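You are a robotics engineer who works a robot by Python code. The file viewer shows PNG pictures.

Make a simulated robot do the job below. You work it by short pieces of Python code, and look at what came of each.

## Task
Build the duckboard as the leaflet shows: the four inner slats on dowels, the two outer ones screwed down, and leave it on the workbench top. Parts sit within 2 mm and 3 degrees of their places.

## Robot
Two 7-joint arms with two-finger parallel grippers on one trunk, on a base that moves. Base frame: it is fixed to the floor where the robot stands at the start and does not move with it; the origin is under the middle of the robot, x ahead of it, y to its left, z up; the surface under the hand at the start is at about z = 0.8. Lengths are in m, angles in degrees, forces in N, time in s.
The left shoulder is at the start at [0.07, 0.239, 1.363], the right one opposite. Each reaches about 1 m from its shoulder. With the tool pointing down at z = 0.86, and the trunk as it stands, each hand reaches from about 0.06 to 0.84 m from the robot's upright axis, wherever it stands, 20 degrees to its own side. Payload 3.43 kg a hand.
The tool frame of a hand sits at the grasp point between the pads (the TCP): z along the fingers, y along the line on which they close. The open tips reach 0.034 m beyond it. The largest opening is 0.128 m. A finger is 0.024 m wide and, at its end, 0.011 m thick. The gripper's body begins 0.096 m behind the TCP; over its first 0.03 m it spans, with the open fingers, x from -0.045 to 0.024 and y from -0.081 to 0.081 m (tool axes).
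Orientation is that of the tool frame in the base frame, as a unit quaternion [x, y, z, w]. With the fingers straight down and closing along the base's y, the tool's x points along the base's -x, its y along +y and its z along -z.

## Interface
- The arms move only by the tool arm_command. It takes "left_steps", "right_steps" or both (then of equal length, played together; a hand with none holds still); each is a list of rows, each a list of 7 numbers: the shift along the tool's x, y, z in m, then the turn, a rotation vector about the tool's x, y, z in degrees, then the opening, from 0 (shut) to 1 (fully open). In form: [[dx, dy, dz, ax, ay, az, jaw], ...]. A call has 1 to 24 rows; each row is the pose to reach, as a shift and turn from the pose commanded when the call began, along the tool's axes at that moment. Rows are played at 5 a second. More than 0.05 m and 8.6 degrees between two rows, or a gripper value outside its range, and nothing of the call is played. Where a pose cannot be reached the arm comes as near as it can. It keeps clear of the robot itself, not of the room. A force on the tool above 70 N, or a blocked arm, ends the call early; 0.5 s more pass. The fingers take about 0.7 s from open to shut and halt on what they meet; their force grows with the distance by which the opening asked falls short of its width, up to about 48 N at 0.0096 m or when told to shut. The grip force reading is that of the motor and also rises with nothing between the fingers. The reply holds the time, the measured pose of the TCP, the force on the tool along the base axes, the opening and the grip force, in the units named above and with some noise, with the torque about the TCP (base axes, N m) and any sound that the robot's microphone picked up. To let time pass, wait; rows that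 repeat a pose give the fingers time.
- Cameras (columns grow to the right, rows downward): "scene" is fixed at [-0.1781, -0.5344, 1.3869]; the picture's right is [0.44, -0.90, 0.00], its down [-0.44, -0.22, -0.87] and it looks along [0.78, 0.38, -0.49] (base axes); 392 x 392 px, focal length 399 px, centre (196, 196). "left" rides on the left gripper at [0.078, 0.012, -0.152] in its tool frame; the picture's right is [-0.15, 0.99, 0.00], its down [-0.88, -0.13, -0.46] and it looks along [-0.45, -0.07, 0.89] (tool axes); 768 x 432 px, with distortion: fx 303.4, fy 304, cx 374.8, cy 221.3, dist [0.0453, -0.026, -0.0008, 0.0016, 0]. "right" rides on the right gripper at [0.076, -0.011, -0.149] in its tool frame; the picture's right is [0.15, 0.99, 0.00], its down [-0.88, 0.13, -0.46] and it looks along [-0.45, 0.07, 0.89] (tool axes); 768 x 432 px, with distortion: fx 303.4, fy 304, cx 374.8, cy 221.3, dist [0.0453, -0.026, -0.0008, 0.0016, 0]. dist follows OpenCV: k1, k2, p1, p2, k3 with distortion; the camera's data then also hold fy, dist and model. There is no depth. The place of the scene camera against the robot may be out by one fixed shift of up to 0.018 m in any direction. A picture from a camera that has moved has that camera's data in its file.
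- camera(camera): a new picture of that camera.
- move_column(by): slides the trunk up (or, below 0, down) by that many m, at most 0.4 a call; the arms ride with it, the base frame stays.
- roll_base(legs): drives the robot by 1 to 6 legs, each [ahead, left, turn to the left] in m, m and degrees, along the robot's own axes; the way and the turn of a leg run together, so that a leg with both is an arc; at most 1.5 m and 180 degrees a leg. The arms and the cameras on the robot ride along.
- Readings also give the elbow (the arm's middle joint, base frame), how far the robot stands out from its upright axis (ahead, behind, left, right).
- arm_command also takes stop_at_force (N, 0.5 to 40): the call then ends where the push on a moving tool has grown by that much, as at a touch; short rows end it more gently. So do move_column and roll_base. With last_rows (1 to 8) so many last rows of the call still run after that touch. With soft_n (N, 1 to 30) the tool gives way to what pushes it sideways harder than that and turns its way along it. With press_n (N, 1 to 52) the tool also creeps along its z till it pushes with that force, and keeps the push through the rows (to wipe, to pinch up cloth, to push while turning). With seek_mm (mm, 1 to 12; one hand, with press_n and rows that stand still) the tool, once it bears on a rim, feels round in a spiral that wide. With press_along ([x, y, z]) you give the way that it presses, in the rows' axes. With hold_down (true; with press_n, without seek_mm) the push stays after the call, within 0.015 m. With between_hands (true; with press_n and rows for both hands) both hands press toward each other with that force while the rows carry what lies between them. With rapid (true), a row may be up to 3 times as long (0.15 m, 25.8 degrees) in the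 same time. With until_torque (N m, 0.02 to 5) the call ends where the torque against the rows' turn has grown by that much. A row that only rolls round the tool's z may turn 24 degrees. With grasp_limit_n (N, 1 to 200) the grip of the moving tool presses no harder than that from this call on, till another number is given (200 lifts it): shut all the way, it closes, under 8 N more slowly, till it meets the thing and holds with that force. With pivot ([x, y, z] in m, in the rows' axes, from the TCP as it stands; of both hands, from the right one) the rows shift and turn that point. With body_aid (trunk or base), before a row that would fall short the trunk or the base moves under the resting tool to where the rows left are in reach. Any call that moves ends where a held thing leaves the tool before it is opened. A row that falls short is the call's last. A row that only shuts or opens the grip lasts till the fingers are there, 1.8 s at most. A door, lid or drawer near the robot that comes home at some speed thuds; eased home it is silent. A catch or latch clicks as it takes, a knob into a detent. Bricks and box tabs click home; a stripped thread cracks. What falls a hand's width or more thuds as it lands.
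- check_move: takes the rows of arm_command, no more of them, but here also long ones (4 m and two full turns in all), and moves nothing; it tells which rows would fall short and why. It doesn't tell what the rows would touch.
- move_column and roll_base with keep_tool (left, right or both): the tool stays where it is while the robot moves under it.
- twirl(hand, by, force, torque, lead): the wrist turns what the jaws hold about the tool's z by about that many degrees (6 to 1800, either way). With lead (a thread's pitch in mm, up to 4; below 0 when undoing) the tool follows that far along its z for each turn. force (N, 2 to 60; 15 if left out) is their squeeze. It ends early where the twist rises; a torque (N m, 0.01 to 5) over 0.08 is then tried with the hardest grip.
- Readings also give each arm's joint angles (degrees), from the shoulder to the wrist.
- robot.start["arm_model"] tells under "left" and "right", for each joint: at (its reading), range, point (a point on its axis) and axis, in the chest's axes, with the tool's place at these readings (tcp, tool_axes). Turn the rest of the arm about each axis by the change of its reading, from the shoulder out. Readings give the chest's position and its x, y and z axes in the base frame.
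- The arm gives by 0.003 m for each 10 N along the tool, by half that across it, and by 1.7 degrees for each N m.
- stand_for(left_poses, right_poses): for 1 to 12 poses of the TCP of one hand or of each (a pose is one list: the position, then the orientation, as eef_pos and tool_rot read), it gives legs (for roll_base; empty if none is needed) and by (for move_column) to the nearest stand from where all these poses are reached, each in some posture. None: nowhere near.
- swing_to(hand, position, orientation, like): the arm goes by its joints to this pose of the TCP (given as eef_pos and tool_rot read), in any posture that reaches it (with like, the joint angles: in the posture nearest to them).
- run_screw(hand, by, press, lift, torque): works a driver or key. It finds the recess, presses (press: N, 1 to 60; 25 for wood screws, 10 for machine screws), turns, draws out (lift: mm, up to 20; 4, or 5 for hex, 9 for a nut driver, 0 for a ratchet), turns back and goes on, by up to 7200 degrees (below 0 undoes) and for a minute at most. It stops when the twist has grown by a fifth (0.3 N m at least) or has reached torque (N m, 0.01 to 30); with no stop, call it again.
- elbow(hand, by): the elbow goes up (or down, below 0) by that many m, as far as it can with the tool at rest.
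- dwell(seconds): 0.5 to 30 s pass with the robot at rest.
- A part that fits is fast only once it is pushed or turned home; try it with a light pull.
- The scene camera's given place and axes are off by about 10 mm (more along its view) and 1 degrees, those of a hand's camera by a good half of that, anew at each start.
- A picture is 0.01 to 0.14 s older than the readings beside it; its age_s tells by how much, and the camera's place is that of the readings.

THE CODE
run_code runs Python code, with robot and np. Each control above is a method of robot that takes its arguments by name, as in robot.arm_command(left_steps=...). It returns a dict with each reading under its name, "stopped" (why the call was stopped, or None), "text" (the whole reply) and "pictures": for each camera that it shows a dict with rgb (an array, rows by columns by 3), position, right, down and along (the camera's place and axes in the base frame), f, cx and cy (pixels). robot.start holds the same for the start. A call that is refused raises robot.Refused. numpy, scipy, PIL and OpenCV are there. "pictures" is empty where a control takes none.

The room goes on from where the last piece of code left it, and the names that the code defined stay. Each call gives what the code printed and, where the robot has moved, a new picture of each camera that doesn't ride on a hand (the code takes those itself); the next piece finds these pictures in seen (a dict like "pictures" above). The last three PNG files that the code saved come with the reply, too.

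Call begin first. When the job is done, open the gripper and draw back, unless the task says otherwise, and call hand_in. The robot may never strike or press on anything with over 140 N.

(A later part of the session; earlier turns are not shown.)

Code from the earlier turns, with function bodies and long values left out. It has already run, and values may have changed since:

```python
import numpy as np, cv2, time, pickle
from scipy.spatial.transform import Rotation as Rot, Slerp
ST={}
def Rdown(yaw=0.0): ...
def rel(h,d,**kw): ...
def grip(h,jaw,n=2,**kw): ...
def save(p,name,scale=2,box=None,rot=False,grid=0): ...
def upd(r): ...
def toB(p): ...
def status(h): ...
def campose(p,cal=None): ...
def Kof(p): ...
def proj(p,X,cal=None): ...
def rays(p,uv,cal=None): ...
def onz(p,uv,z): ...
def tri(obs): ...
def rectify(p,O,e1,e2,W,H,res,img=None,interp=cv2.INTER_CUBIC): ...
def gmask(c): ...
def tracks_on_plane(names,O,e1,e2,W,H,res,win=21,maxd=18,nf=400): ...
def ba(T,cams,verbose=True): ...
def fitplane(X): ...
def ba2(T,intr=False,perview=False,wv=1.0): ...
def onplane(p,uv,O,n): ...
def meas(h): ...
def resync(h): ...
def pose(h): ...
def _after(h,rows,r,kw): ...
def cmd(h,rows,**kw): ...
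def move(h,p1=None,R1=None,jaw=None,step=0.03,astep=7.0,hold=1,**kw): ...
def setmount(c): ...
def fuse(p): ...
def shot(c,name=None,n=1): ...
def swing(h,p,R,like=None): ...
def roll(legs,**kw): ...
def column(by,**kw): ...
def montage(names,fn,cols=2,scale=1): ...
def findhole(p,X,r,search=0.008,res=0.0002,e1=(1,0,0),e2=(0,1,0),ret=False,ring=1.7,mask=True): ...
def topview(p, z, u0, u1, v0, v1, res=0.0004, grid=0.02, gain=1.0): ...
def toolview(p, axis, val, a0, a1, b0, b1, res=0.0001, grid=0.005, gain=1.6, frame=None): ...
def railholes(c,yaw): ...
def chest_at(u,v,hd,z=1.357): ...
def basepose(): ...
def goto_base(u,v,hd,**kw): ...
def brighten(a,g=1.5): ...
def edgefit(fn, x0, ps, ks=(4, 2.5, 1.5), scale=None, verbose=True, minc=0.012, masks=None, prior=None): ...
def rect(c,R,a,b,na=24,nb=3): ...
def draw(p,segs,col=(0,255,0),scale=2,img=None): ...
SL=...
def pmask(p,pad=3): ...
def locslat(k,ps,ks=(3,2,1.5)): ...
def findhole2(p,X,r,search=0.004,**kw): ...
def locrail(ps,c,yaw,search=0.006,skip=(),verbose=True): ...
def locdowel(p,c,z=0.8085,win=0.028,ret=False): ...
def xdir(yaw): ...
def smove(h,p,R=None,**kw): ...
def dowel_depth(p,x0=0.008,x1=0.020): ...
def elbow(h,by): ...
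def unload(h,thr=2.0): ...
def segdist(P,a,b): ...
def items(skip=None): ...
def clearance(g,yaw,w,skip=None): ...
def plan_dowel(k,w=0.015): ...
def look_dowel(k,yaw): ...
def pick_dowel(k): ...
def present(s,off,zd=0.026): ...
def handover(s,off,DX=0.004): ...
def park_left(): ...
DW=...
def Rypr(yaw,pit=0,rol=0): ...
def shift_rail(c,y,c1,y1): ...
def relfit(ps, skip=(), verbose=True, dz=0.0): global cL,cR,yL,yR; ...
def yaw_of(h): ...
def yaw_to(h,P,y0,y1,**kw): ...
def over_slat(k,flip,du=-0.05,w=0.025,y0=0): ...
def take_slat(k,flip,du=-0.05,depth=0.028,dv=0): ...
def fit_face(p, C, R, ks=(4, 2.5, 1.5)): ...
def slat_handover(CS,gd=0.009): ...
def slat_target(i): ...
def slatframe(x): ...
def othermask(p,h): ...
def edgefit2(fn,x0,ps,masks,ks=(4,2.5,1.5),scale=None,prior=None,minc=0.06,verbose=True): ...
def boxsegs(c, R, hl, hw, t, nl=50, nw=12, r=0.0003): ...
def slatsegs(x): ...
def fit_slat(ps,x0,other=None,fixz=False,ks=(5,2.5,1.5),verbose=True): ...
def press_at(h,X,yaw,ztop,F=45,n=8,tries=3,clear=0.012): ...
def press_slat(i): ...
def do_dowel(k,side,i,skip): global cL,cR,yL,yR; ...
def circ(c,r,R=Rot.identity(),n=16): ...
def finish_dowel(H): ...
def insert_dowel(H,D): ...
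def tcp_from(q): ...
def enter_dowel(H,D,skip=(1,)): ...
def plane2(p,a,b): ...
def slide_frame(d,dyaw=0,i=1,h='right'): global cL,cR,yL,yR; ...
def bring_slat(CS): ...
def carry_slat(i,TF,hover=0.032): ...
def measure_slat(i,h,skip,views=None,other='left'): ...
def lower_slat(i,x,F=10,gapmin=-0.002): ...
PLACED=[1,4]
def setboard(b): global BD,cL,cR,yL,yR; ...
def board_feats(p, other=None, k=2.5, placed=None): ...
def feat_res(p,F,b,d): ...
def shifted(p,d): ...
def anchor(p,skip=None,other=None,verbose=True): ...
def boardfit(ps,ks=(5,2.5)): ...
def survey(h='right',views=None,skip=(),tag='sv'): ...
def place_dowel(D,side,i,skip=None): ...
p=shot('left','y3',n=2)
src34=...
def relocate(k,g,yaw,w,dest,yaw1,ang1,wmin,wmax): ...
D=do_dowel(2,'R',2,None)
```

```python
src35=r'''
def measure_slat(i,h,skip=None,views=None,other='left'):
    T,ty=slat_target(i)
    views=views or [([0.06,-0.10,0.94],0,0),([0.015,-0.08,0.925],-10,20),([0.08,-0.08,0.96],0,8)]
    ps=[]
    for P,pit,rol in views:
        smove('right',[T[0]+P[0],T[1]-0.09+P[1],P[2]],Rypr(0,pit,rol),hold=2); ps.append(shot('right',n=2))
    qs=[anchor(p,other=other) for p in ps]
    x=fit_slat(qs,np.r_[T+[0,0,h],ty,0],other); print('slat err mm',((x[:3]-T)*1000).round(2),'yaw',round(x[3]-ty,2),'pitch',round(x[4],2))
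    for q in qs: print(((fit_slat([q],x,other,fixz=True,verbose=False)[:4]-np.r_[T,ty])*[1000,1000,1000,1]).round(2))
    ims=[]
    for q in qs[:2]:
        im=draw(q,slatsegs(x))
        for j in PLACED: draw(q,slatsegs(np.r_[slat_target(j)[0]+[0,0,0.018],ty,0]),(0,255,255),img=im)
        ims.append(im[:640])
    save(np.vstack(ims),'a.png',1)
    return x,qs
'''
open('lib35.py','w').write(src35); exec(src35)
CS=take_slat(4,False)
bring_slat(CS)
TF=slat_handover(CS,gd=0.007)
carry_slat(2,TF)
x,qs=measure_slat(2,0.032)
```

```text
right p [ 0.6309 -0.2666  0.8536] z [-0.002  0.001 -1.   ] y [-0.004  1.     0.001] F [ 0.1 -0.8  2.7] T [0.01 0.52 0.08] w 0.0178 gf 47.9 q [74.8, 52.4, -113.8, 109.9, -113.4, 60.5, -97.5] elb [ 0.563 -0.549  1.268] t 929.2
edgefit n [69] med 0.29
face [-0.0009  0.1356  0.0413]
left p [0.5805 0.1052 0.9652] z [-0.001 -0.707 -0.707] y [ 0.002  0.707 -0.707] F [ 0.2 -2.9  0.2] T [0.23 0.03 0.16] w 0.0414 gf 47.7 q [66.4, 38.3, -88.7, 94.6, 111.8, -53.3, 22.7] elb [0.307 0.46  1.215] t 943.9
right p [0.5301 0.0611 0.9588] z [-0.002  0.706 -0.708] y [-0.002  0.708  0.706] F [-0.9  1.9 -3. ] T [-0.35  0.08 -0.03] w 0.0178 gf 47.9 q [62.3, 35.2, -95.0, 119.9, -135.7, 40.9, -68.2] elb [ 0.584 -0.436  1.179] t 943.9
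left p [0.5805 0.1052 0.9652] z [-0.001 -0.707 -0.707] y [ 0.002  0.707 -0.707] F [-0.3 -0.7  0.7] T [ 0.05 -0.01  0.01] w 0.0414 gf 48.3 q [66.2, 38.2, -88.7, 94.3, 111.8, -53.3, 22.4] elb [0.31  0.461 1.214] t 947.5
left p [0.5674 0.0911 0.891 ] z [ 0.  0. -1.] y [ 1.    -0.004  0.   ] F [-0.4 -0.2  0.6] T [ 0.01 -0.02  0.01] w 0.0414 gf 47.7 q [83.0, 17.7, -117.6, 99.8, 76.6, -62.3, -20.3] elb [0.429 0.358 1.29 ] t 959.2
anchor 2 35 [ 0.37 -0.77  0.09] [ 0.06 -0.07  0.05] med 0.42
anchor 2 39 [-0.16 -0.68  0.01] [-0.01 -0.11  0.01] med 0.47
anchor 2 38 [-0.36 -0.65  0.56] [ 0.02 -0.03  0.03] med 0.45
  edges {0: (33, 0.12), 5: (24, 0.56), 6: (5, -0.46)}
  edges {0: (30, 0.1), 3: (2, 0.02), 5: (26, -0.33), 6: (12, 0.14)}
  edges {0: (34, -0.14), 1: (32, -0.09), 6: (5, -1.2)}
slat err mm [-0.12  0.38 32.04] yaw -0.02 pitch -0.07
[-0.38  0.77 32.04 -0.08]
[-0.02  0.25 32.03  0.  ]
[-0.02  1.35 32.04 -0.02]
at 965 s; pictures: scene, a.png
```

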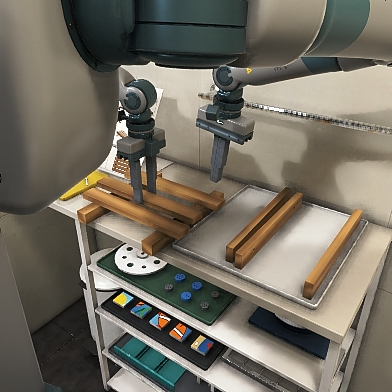

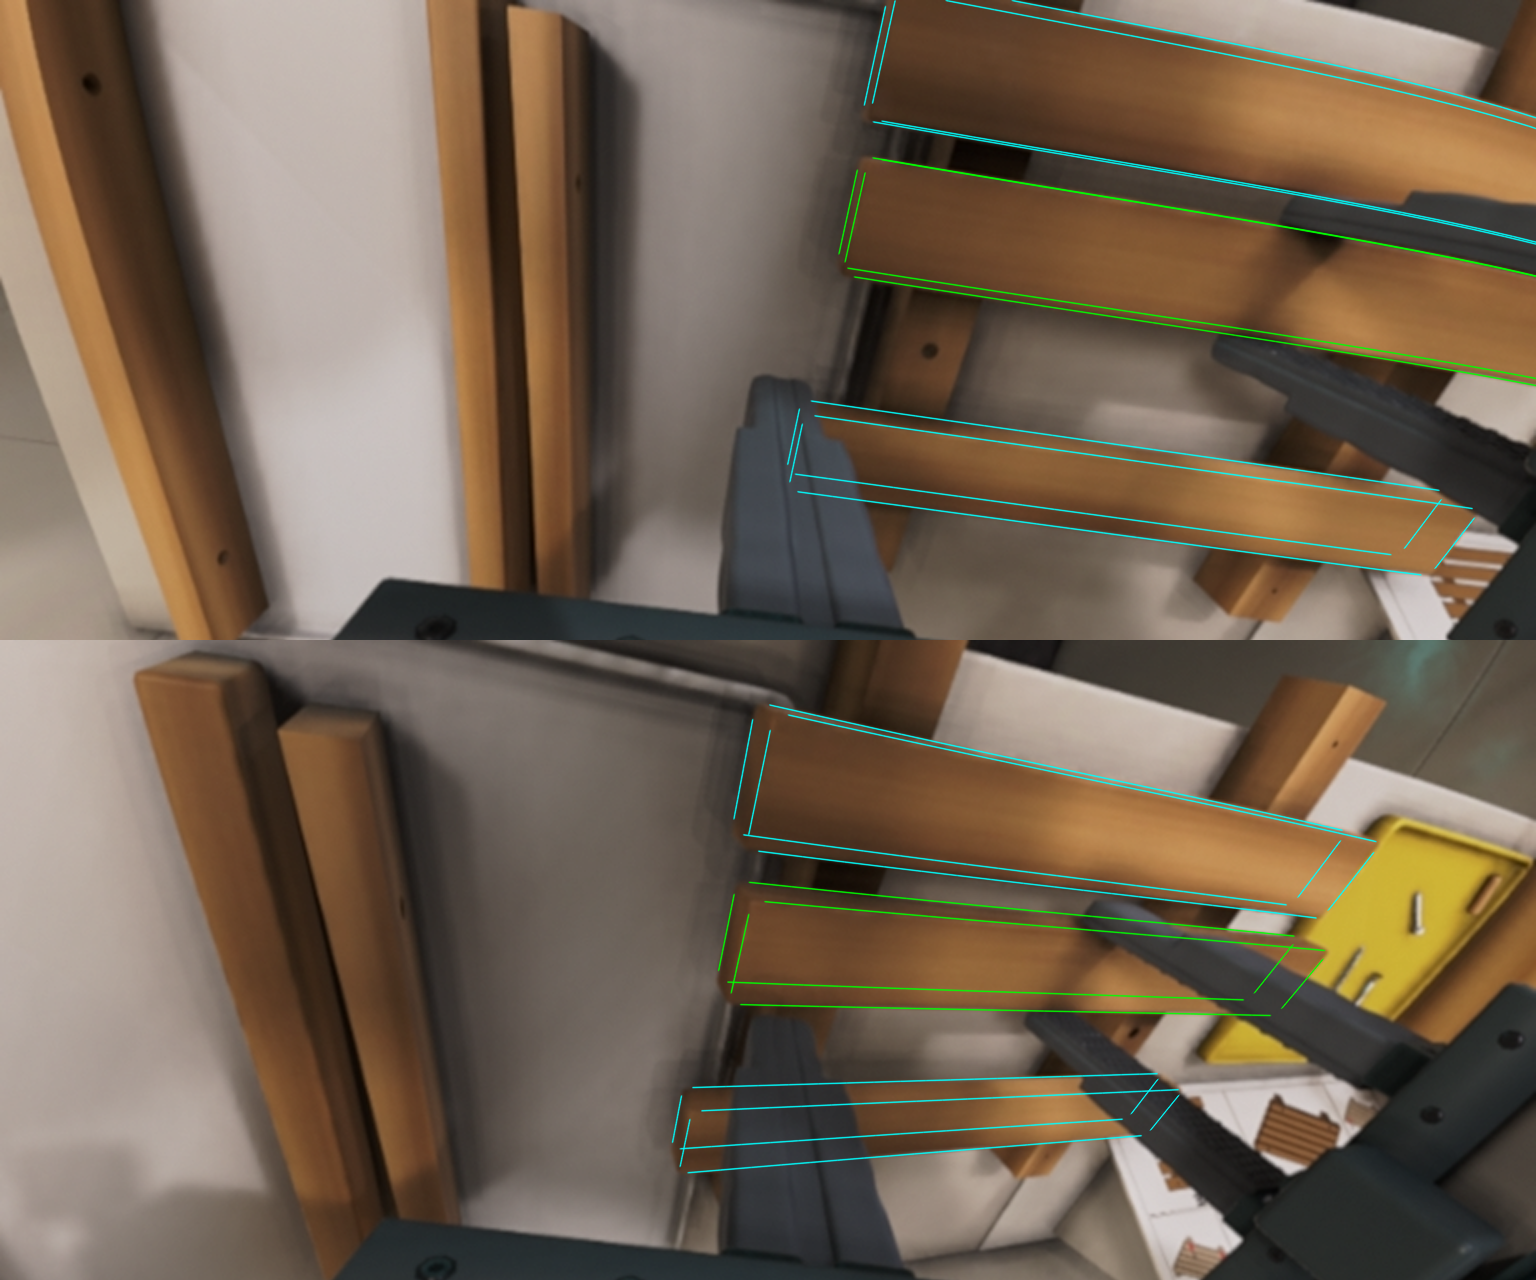

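```python
g=lower_slat(2,x,F=8,gapmin=0.004)
x2,qs=measure_slat(2,0.018+g)
```

```text
left p [0.5675 0.0908 0.881 ] z [ 0.  0. -1.] y [ 1.    -0.004  0.   ] F [-1.   1.9  5. ] T [ 0.17 -0.02  0.  ] w 0.0414 gf 48.1 q [82.4, 17.3, -118.1, 98.8, 76.4, -61.6, -20.3] elb [0.433 0.355 1.288] t 967.3
gap mm 7.5167098757161765
anchor 2 34 [ 0.01 -1.56  0.08] [ 0.04 -0.07  0.18] med 0.51
anchor 2 43 [ 0.93 -1.02  0.19] [-0.03 -0.11  0.08] med 0.46
anchor 2 32 [ 0.04 -1.27  0.51] [ 0.02 -0.03  0.3 ] med 0.38
  edges {0: (36, -0.1), 5: (23, 0.07), 6: (7, -0.31)}
  edges {0: (29, 0.12), 3: (3, 0.05), 5: (21, -0.37), 6: (9, 0.5)}
  edges {0: (33, -0.09), 1: (28, 0.05), 6: (8, -0.21)}
slat err mm [-0.05  0.17 24.98] yaw -0.08 pitch -0.33
[-0.05  0.41 24.98 -0.09]
[-0.01 -0.23 24.98 -0.04]
[-0.09  0.31 24.98 -0.07]
at 973 s; pictures: scene, a.png
```

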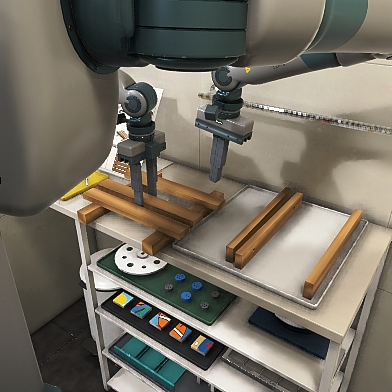

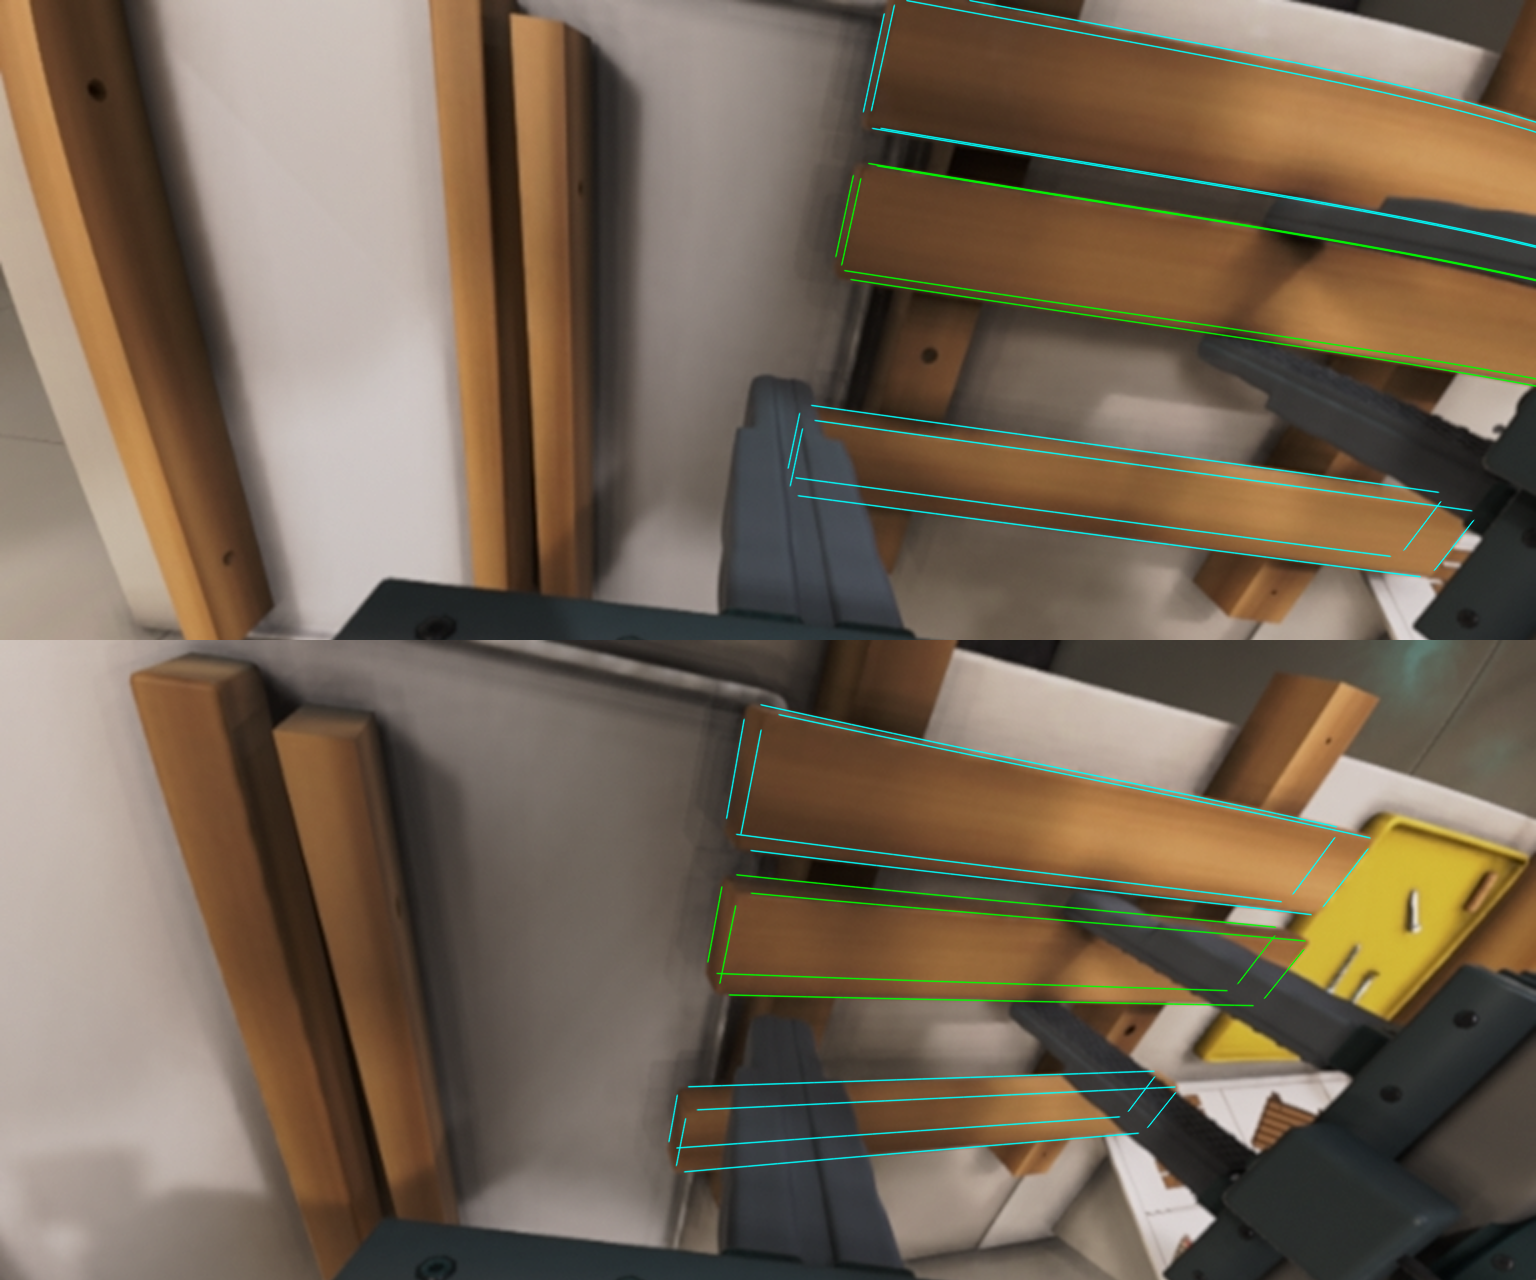

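```python
src36=r'''
def seat_slat(i):
    smove('right',[0.60,-0.16,0.97],Rypr(0,0,5))
    unload('left'); grip('left',0.046/0.128,n=3); status('left')
    r=rel('left',[0,0,0.025],step=0.005); grip('left',0.0,n=3)
    press_slat(i); PLACED.append(i)
    ps=survey(); qs=[anchor(p,verbose=False) for p in ps]
    for j in sorted(PLACED):
        T,ty=slat_target(j); x=fit_slat(qs,np.r_[T+[0,0,0.018],ty,0],verbose=False,ks=(2.5,1.5)); print(j,((x[:3]-T)*1000).round(2),round(x[3]-ty,2),round(x[4],2))
    save(ps[1],'a.png',2,rot=True)
'''
open('lib36.py','w').write(src36); exec(src36)
seat_slat(2)
```

```text
left p [0.5685 0.0922 0.8841] z [ 0.  0. -1.] y [ 1.    -0.003  0.   ] F [-0.   0.2  0.7] T [ 0.    0.   -0.02] w 0.0463 gf 0.0 q [82.5, 17.2, -118.0, 98.9, 76.6, -61.7, -20.4] elb [0.432 0.35  1.287] t 975.5
STOPPED left stopped in row 9 (left hand): the force on the tool changed by as much as was asked; the commanded pose now lies on the row's line, as far along as the tool got
left gap before 6.3 now 0.7 F 49
STOPPED left stopped in row 12 (left hand): the force on the tool changed by as much as was asked; the commanded pose now lies on the row's line, as far along as the tool got
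left gap before 0.6 now 0.4 F 45
left gap before 0.6 now 0.4 F 44
left gap before 0.6 now 0.4 F 44
STOPPED right stopped in row 12 (right hand): the force on the tool changed by as much as was asked; the commanded pose now lies on the row's line, as far along as the tool got
right gap before 0.6 now 0.4 F 44
right gap before 0.6 now 0.4 F 44
right gap before 0.6 now 0.4 F 45
board [ 0.5932  0.0901 -0.1472] [(4, 101), (5, 84), (3, 73), (3, 63)] med 0.35
1 [ 0.01  0.11 17.82] 0.06 0.02
2 [-0.04 -0.22 17.87] 0.08 0.1
4 [ 0.23 -0.05 17.85] -0.02 -0.0
at 1026 s; pictures: scene, a.png
```

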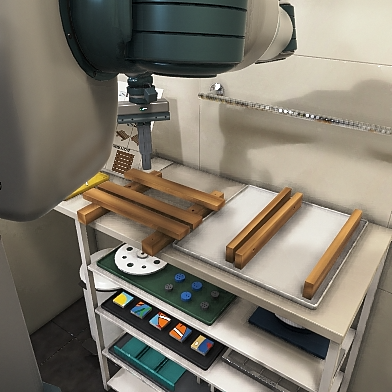

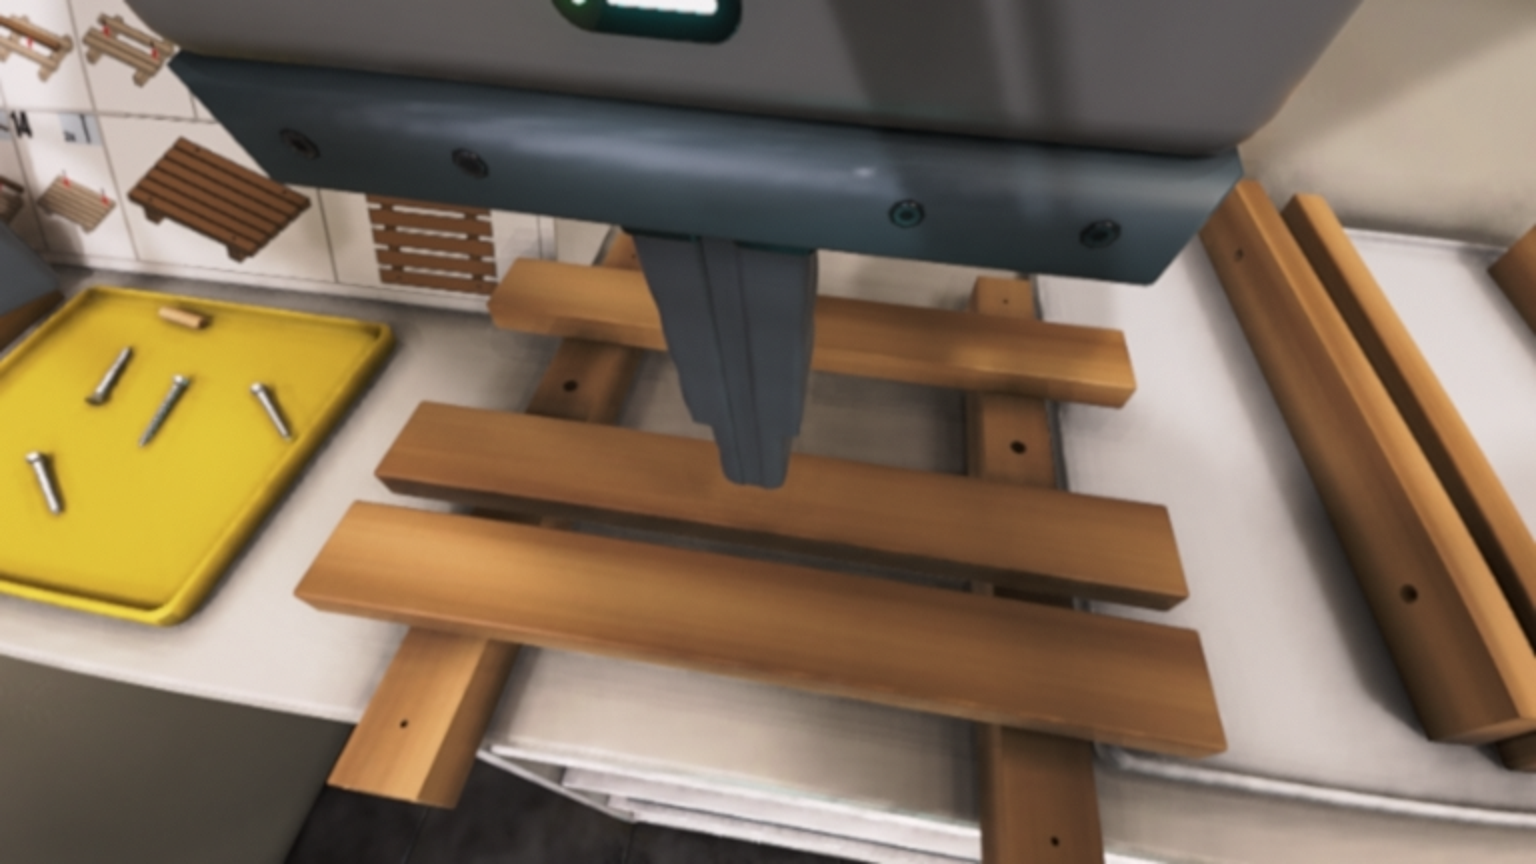

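```python
smove('right',[0.58,-0.02,0.98],Rypr(0,0,20),jaw=0.16)
DW[6]=[0.6505,0.4599,79.7]; DW[4]=[0.5148,0.5098,19.6]
best=[]
for yaw in range(-10,40,3):
    for dx in np.arange(-0.012,0.0121,0.002):
        for dy in np.arange(-0.010,0.0041,0.001):
            for w in (0.014,0.018,0.024):
                ex=xdir(yaw)[:2]; ey=np.array([ex[1],-ex[0]]); g=np.array(DW[4][:2])+dx*ex+dy*ey
                best.append((clearance(g,yaw,w),yaw,dx,dy,w))
best.sort(reverse=True); print(np.array(best[:6]))
smove('left',[0.62,0.44,0.92],Rdown(-10))
relocate(6,np.array(DW[6][:2])+0.007*xdir(-10.3)[:2],-10.3,0.037,[0.535,0.372],0,90,0.027,0.032)
D=do_dowel(6,'L',3,None); print(D)
```

```text
[[ 0.0014 20.      0.008  -0.001   0.014 ]
 [ 0.0014 20.      0.008  -0.006   0.024 ]
 [ 0.0014 20.      0.008  -0.003   0.018 ]
 [ 0.0013  5.      0.012  -0.006   0.024 ]
 [ 0.0013  5.      0.012  -0.003   0.018 ]
 [ 0.0013 17.      0.01   -0.006   0.024 ]]
clearance -0.0006940905355999893
STOPPED left stopped in row 5 (left hand): the force on the tool changed by as much as was asked; the commanded pose now lies on the row's line, as far along as the tool got
left p [0.645  0.4593 0.8483] z [ 0.     0.002 -1.   ] y [0.179 0.984 0.002] F [-1.  -2.   1.4] T [-0.02 -0.01  0.05] w 0.0368 gf 0.0 q [76.0, 34.3, -110.9, 55.5, 96.8, -59.6, -5.8] elb [0.346 0.451 1.253] t 1034.0
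Traceback (most recent call last):
  File "code91", line 13, in <module>
    relocate(6,np.array(DW[6][:2])+0.007*xdir(-10.3)[:2],-10.3,0.037,[0.535,0.372],0,90,0.027,0.032)
    ~~~~~~~~^^^^^^^^^^^^^^^^^^^^^^^^^^^^^^^^^^^^^^^^^^^^^^^^^^^^^^^^^^^^^^^^^^^^^^^^^^^^^^^^^^^^^^^^
Exception: landed on something
at 1034 s; pictures: scene
```

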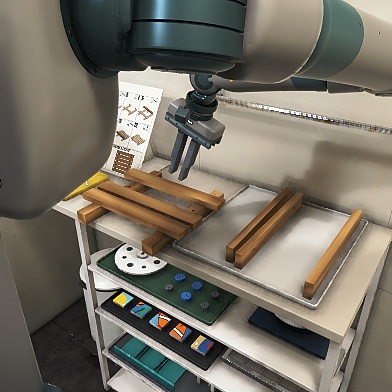

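```python
rel('left',[0,0,0.03],step=0.01)
p=shot('left'); print(locdowel(p,np.array(DW[6][:2]),z=0.809))
for yaw in (-10.3,-6,-3):
    for off in (0.007,0.008,0.009,0.010):
        print(yaw,off,round(clearance(np.array(DW[6][:2])+off*xdir(yaw)[:2],yaw,0.038),4))
```

```text
[ 0.6493  0.4588 79.0381  0.0307  0.0092]
-10.3 0.007 -0.0008
-10.3 0.008 0.0002
-10.3 0.009 0.0012
-10.3 0.01 0.0022
-6 0.007 0.0014
-6 0.008 0.0024
-6 0.009 0.0026
-6 0.01 0.0025
-3 0.007 0.0026
-3 0.008 0.0026
-3 0.009 0.0027
-3 0.01 0.0026
at 1036 s; pictures: scene
```

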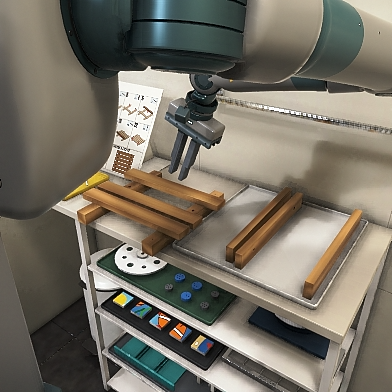

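```python
relocate(6,np.array(DW[6][:2])+0.0095*xdir(-5)[:2],-5,0.038,[0.535,0.372],0,88,0.027,0.033)
D=do_dowel(6,'L',3,None); print(D)
```

```text
clearance 0.0043948409723409965
held 0.0291
STOPPED left stopped in row 6 (left hand): the force on the tool changed by as much as was asked; the commanded pose now lies on the row's line, as far along as the tool got
dowel 6 [ 0.5315  0.3725 85.7652  0.0308  0.008 ]
plan 85.76519939758994 1 0.013 0.020864610429505385
held 0.0062
depth 0.029650000000000003 0.0105
dowel x in right 0.005850000000000001 width 24.1
[0.0046 0.     0.0515]
at 1077 s; pictures: scene, a.png
```

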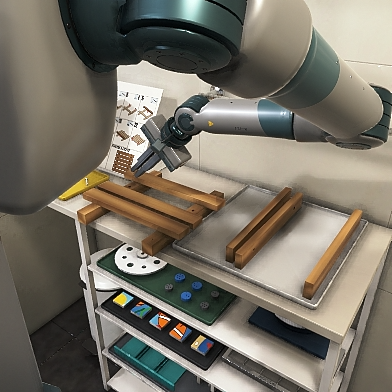

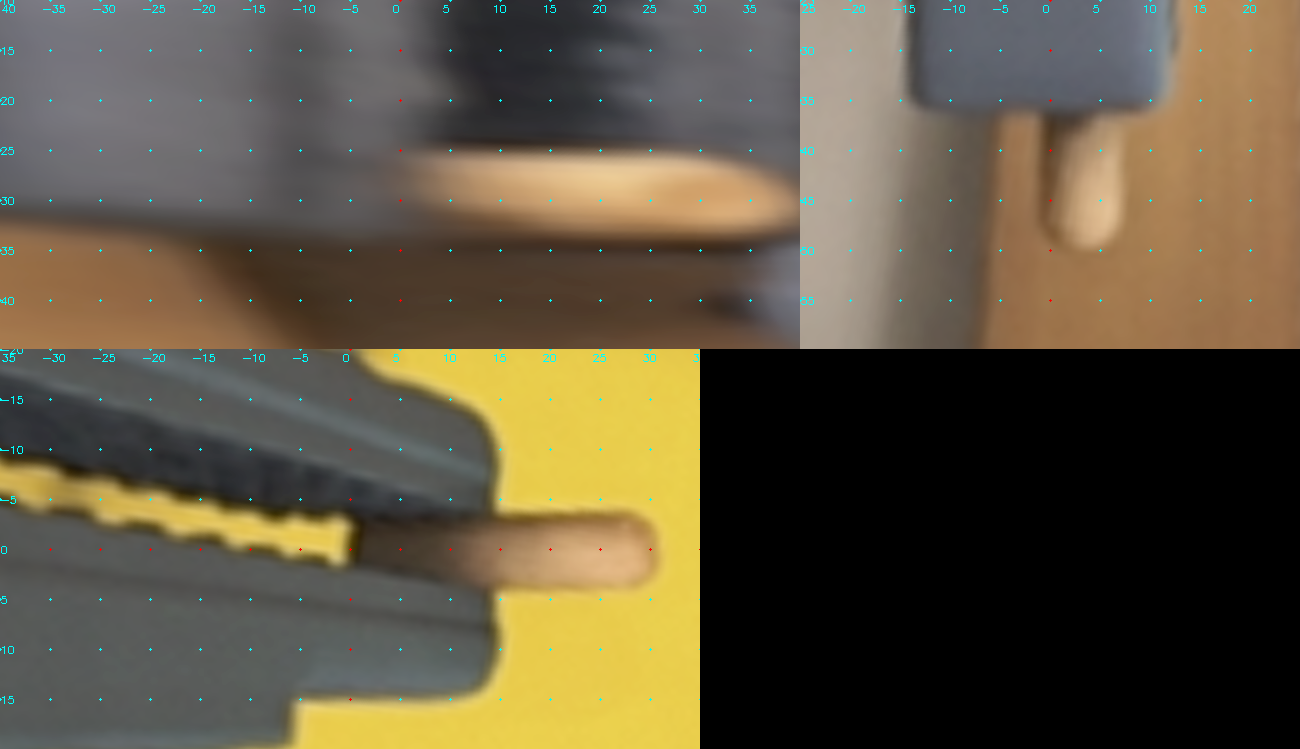

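```python
place_dowel(np.array([0.0038,0,0.0503]),'L',3)
smove('right',[0.58,-0.02,0.98],Rypr(0,0,20),jaw=0.16)
smove('left',[0.53,0.48,0.90],Rdown(20),jaw=0.4)
ex=xdir(20)[:2]; ey=np.array([ex[1],-ex[0]]); g=np.array(DW[4][:2])+0.008*ex-0.003*ey
smove('left',np.r_[g,0.86],Rdown(20),jaw=0.018/0.128,hold=3); status('left')
p=shot('left',n=2); d=locdowel(p,np.array(DW[4][:2]),z=0.809); print(d,g)
im=topview(p,0.812,0.475,0.545,0.47,0.545,res=0.0001,grid=0.005)
P,R=p['tp'],Rot.from_quat(p['tq'])
for s in(-1,1):
    C=P+R.apply([[-0.012,s*0.009,0],[0.012,s*0.009,0],[0.012,s*0.020,0],[-0.012,s*0.020,0]])
    cv2.polylines(im,[np.c_[(0.545-C[:,1])/0.0001,(0.545-C[:,0])/0.0001].astype(np.int32)],True,(0,255,0),1)
save(im,'a.png',1)
```

```text
board [ 0.593   0.0904 -0.1195] [(4, 89)] med 0.33
hole [0.6202 0.2053 0.832 ] [0.6208 0.2054 0.832 ] 0.9604998230934143
anchor 2 58 [0.47 0.29 0.42] [-0.   -0.    0.11] med 0.56
hover err [-0.42  0.1   7.11]
STOPPED right stopped in row 10 (right hand): the force on the tool changed by as much as was asked; the commanded pose now lies on the row's line, as far along as the tool got
depth 0.00649999999999995
right p [0.6239 0.2049 0.8758] z [-0.     0.002 -1.   ] y [0.001 1.    0.002] F [-0.5 -1.4 -1.2] T [-0.04  0.04 -0.07] w 0.0059 gf 45.2 q [70.8, -8.4, -100.1, 55.5, -102.3, 73.4, -95.6] elb [ 0.559 -0.117  1.214] t 1086.8
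STOPPED right stopped in row 6 (right hand): the force on the tool changed by as much as was asked; the commanded pose now lies on the row's line, as far along as the tool got
top 0.023800000000000043
top 0.0097 [-2.8 -7.8 41.7]
left p [0.5081 0.5041 0.8604] z [-0. -0. -1.] y [-0.344  0.939 -0.   ] F [-0.1  0.2 -0.8] T [-0.01 -0.    0.03] w 0.0182 gf 0.0 q [76.1, 54.5, -110.7, 81.2, 85.9, -57.1, 32.7] elb [0.222 0.534 1.282] t 1102.1
[ 0.5144  0.5081 16.3133  0.0299  0.0071] [0.5083 0.5042]
at 1103 s; pictures: scene, a.png
```

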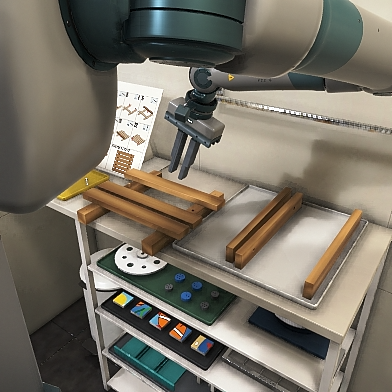

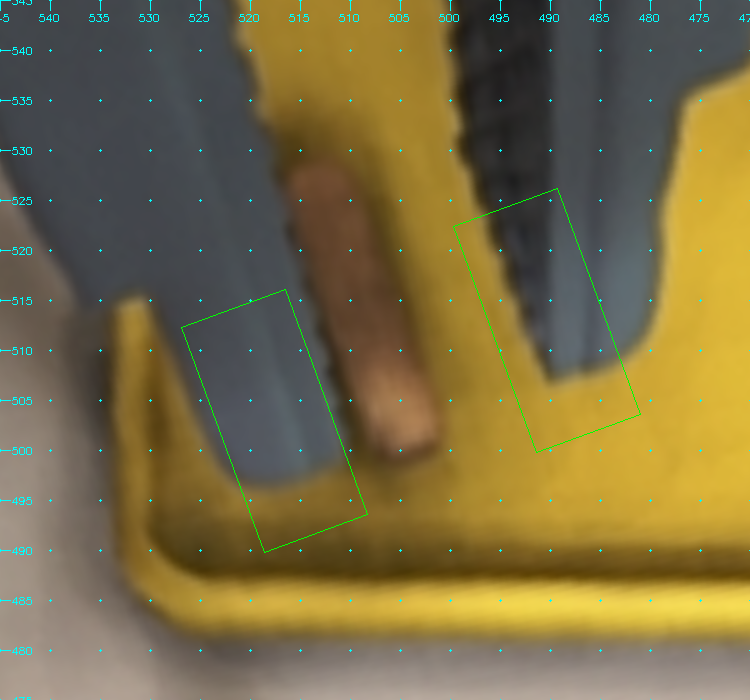

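```python
DW[4]=[0.5144,0.509,19.6]
relocate(4,g+[0.001,0],20,0.018,[0.535,0.385],75,75,0.005,0.009)
D=do_dowel(4,'R',3,None); print(D)
```

```text
clearance 0.001357144873336824
held 0.006
dowel 4 [ 0.533   0.387  71.0543  0.0306  0.0078]
plan 71.05427207159144 1 0.013 0.007398763088271083
held 0.0062
depth 0.0291 0.010400000000000001
dowel x in right 0.005750000000000002 width 24.3
[0.0046 0.     0.0515]
at 1142 s; pictures: scene, a.png
```

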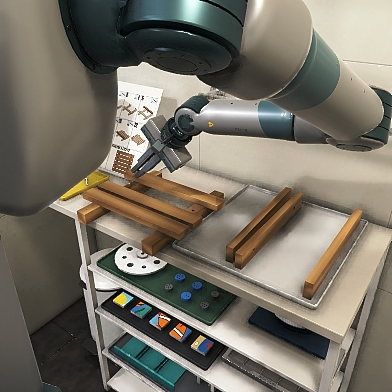

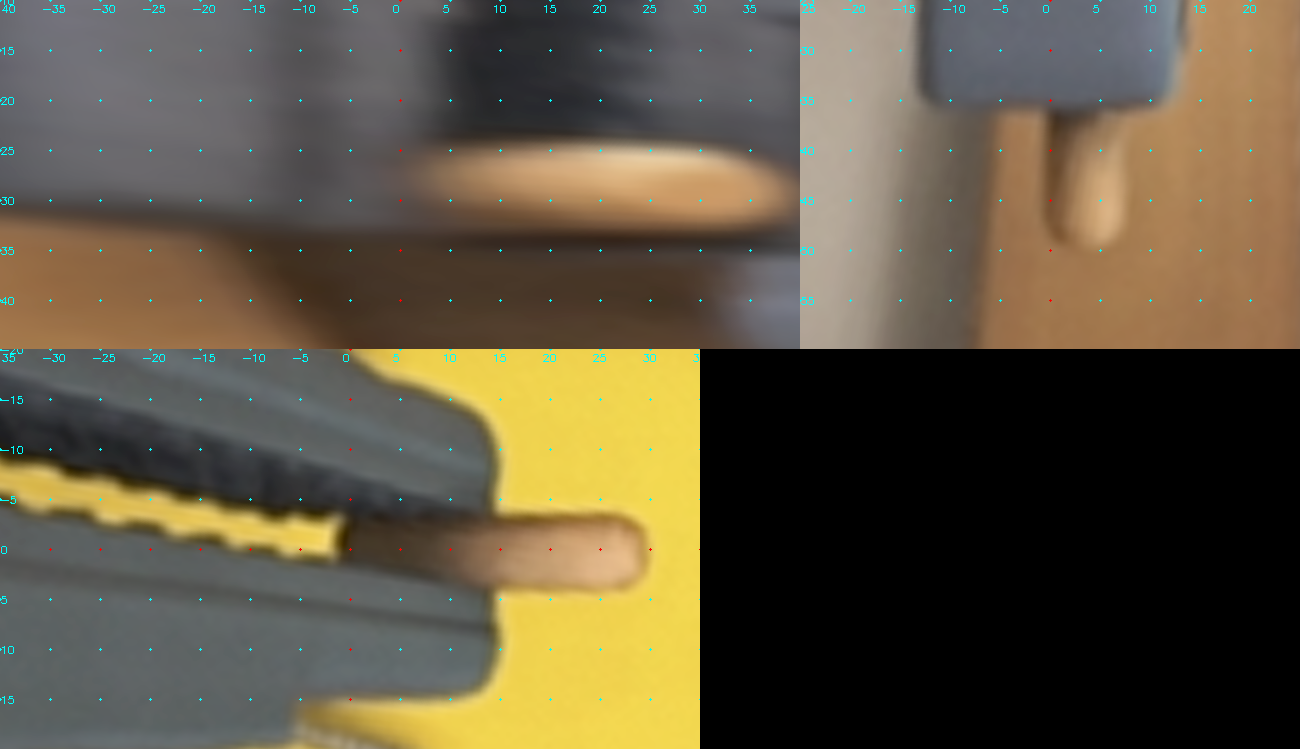

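```python
place_dowel(np.array([0.0035,0,0.0507]),'R',3)
FILLED=[1,2,3,4]
ps=survey()
smove('right',[0.60,-0.1,0.97],Rdown(0))
over_slat(3,False,du=0.04); status('right')
```

```text
board [ 0.5932  0.0905 -0.1325] [(3, 92)] med 0.3
hole [ 0.6197 -0.0248  0.832 ] [ 0.6205 -0.0254  0.832 ] 0.9587419629096985
anchor 1 73 [ 0.07 -0.26  0.53] [ 0.03  0.   -0.04] med 0.56
hover err [0.12 0.3  7.32]
STOPPED right stopped in row 10 (right hand): the force on the tool changed by as much as was asked; the commanded pose now lies on the row's line, as far along as the tool got
depth 0.006099999999999883
right p [ 0.6241 -0.0253  0.8766] z [-0.004  0.002 -1.   ] y [0.001 1.    0.002] F [-0.8  0.7 -1.8] T [0.01 0.07 0.  ] w 0.0059 gf 41.2 q [72.1, 24.0, -103.1, 96.8, -109.6, 72.2, -85.0] elb [ 0.616 -0.346  1.226] t 1151.3
STOPPED right stopped in row 6 (right hand): the force on the tool changed by as much as was asked; the commanded pose now lies on the row's line, as far along as the tool got
top 0.02400000000000002
top 0.0109 [-5.3 -8.3 42.3]
top 0.0104 [-7.2 -8.5 44.9]
top 0.0104 [-5.5 -8.9 44.9]
top 0.0104 [-6.1 -9.2 44.6]
board [ 0.5937  0.0907 -0.2018] [(3, 97), (3, 82), (2, 71), (2, 64)] med 0.37
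edgefit n [48, 32] med 0.37
slat 3 [ 0.6785 -0.2274  0.1006] shift [-0.0022 -0.0009 -0.3853]
edgefit n [34] med 0.1
slat 3 [ 0.6807 -0.2274  0.1918] shift [ 0.     -0.001  -0.2941]
Traceback (most recent call last):
  File "code96", line 6, in <module>
    over_slat(3,False,du=0.04); status('right')
    ~~~~~~~~~^^^^^^^^^^^^^^^^^
Exception: slat moved
at 1190 s; pictures: scene, a.png
```

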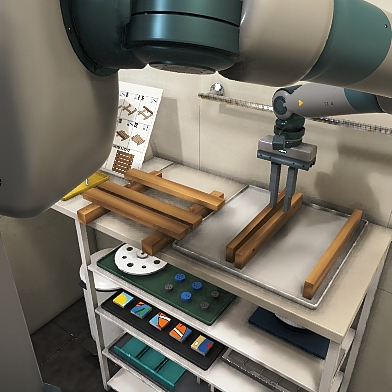

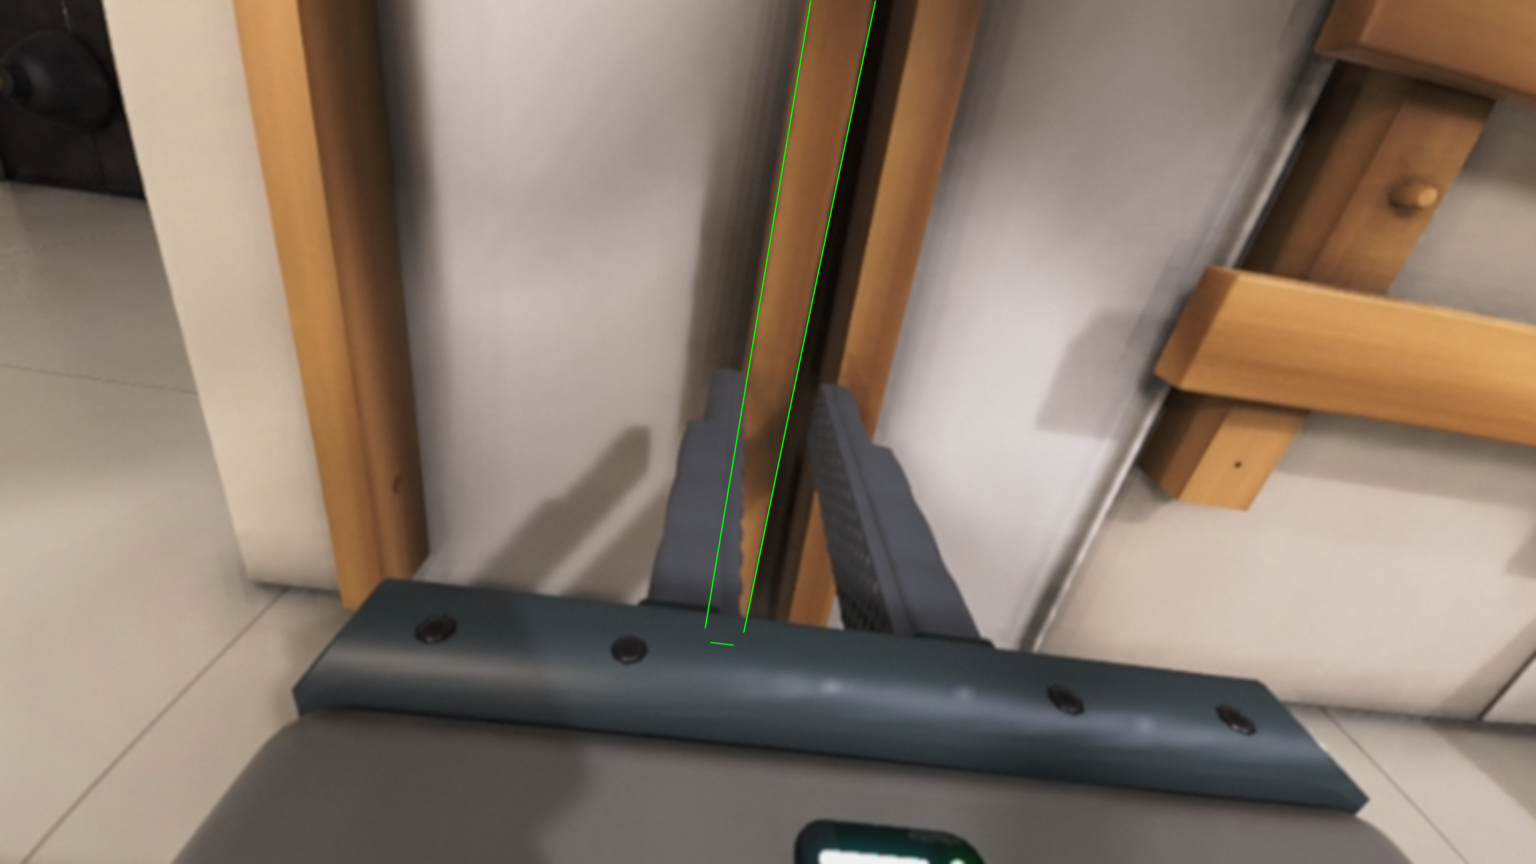

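```python
SL[3][:3]=[0.6807,-0.2272,0.3]
CS=take_slat(3,False,du=0.04,dv=-0.0008)
bring_slat(CS)
TF=slat_handover(CS,gd=0.007)
carry_slat(3,TF)
x,qs=measure_slat(3,0.032)
```

```text
right p [ 0.7209 -0.2277  0.8531] z [-0.     0.001 -1.   ] y [-0.006  1.     0.001] F [ 0.3  0.6 -0.1] T [-0.02  0.24  0.07] w 0.0176 gf 48.0 q [67.9, 45.3, -98.1, 92.4, -108.0, 67.2, -111.6] elb [ 0.575 -0.499  1.228] t 1193.0
edgefit n [67] med 0.2
face [-0.001   0.0555  0.0418]
left p [0.5804 0.1044 0.9659] z [ 0.001 -0.707 -0.707] y [-0.001  0.707 -0.707] F [-0.3  0.7  1.4] T [-0.24 -0.14 -0.18] w 0.0413 gf 48.0 q [69.4, 38.1, -93.7, 94.4, 115.1, -50.1, 21.0] elb [0.315 0.465 1.231] t 1206.9
right p [0.6199 0.0606 0.959 ] z [ 0.001  0.707 -0.707] y [-0.001  0.707  0.707] F [ 1.5 -0.3 -2.5] T [0.19 0.02 0.15] w 0.0176 gf 48.1 q [59.5, 35.5, -84.8, 106.6, -115.8, 40.1, -92.7] elb [ 0.577 -0.438  1.177] t 1206.9
left p [0.5804 0.1044 0.9659] z [ 0.001 -0.707 -0.707] y [-0.001  0.707 -0.707] F [ 0.  -0.1 -0.4] T [ 0.01 -0.02 -0.01] w 0.0413 gf 47.7 q [69.3, 38.1, -93.8, 94.3, 115.0, -50.1, 21.0] elb [0.315 0.465 1.231] t 1209.6
left p [0.6205 0.0904 0.8911] z [ 0.001  0.001 -1.   ] y [ 1.    -0.003  0.001] F [0.1 0.2 0.3] T [-0.   -0.04  0.  ] w 0.0413 gf 48.0 q [86.2, 12.5, -121.1, 89.1, 85.6, -58.1, -28.2] elb [0.45  0.324 1.31 ] t 1221.5
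anchor 2 33 [ 0.08 -0.22  0.46] [ 0.01 -0.   -0.01] med 0.44
anchor 0 69 [-0.51 -0.47 -0.29] [ 0.01 -0.02  0.05] med 0.4
anchor 1 30 [-0.26  0.03  0.37] [-0.02 -0.02  0.02] med 0.4
  edges {0: (35, 0.05), 5: (23, 0.55), 6: (5, 0.11)}
  edges {0: (34, 0.14), 3: (2, 0.01), 5: (28, -0.43), 6: (12, -0.04)}
  edges {0: (35, -0.34), 1: (30, -0.01), 6: (6, 0.02)}
slat err mm [-0.09  0.29 32.6 ] yaw -0.09 pitch 0.15
[-0.27  0.12 32.61 -0.16]
[ 0.01  0.32 32.59 -0.07]
[-0.02 -0.08 32.61 -0.07]
at 1228 s; pictures: scene, a.png
```

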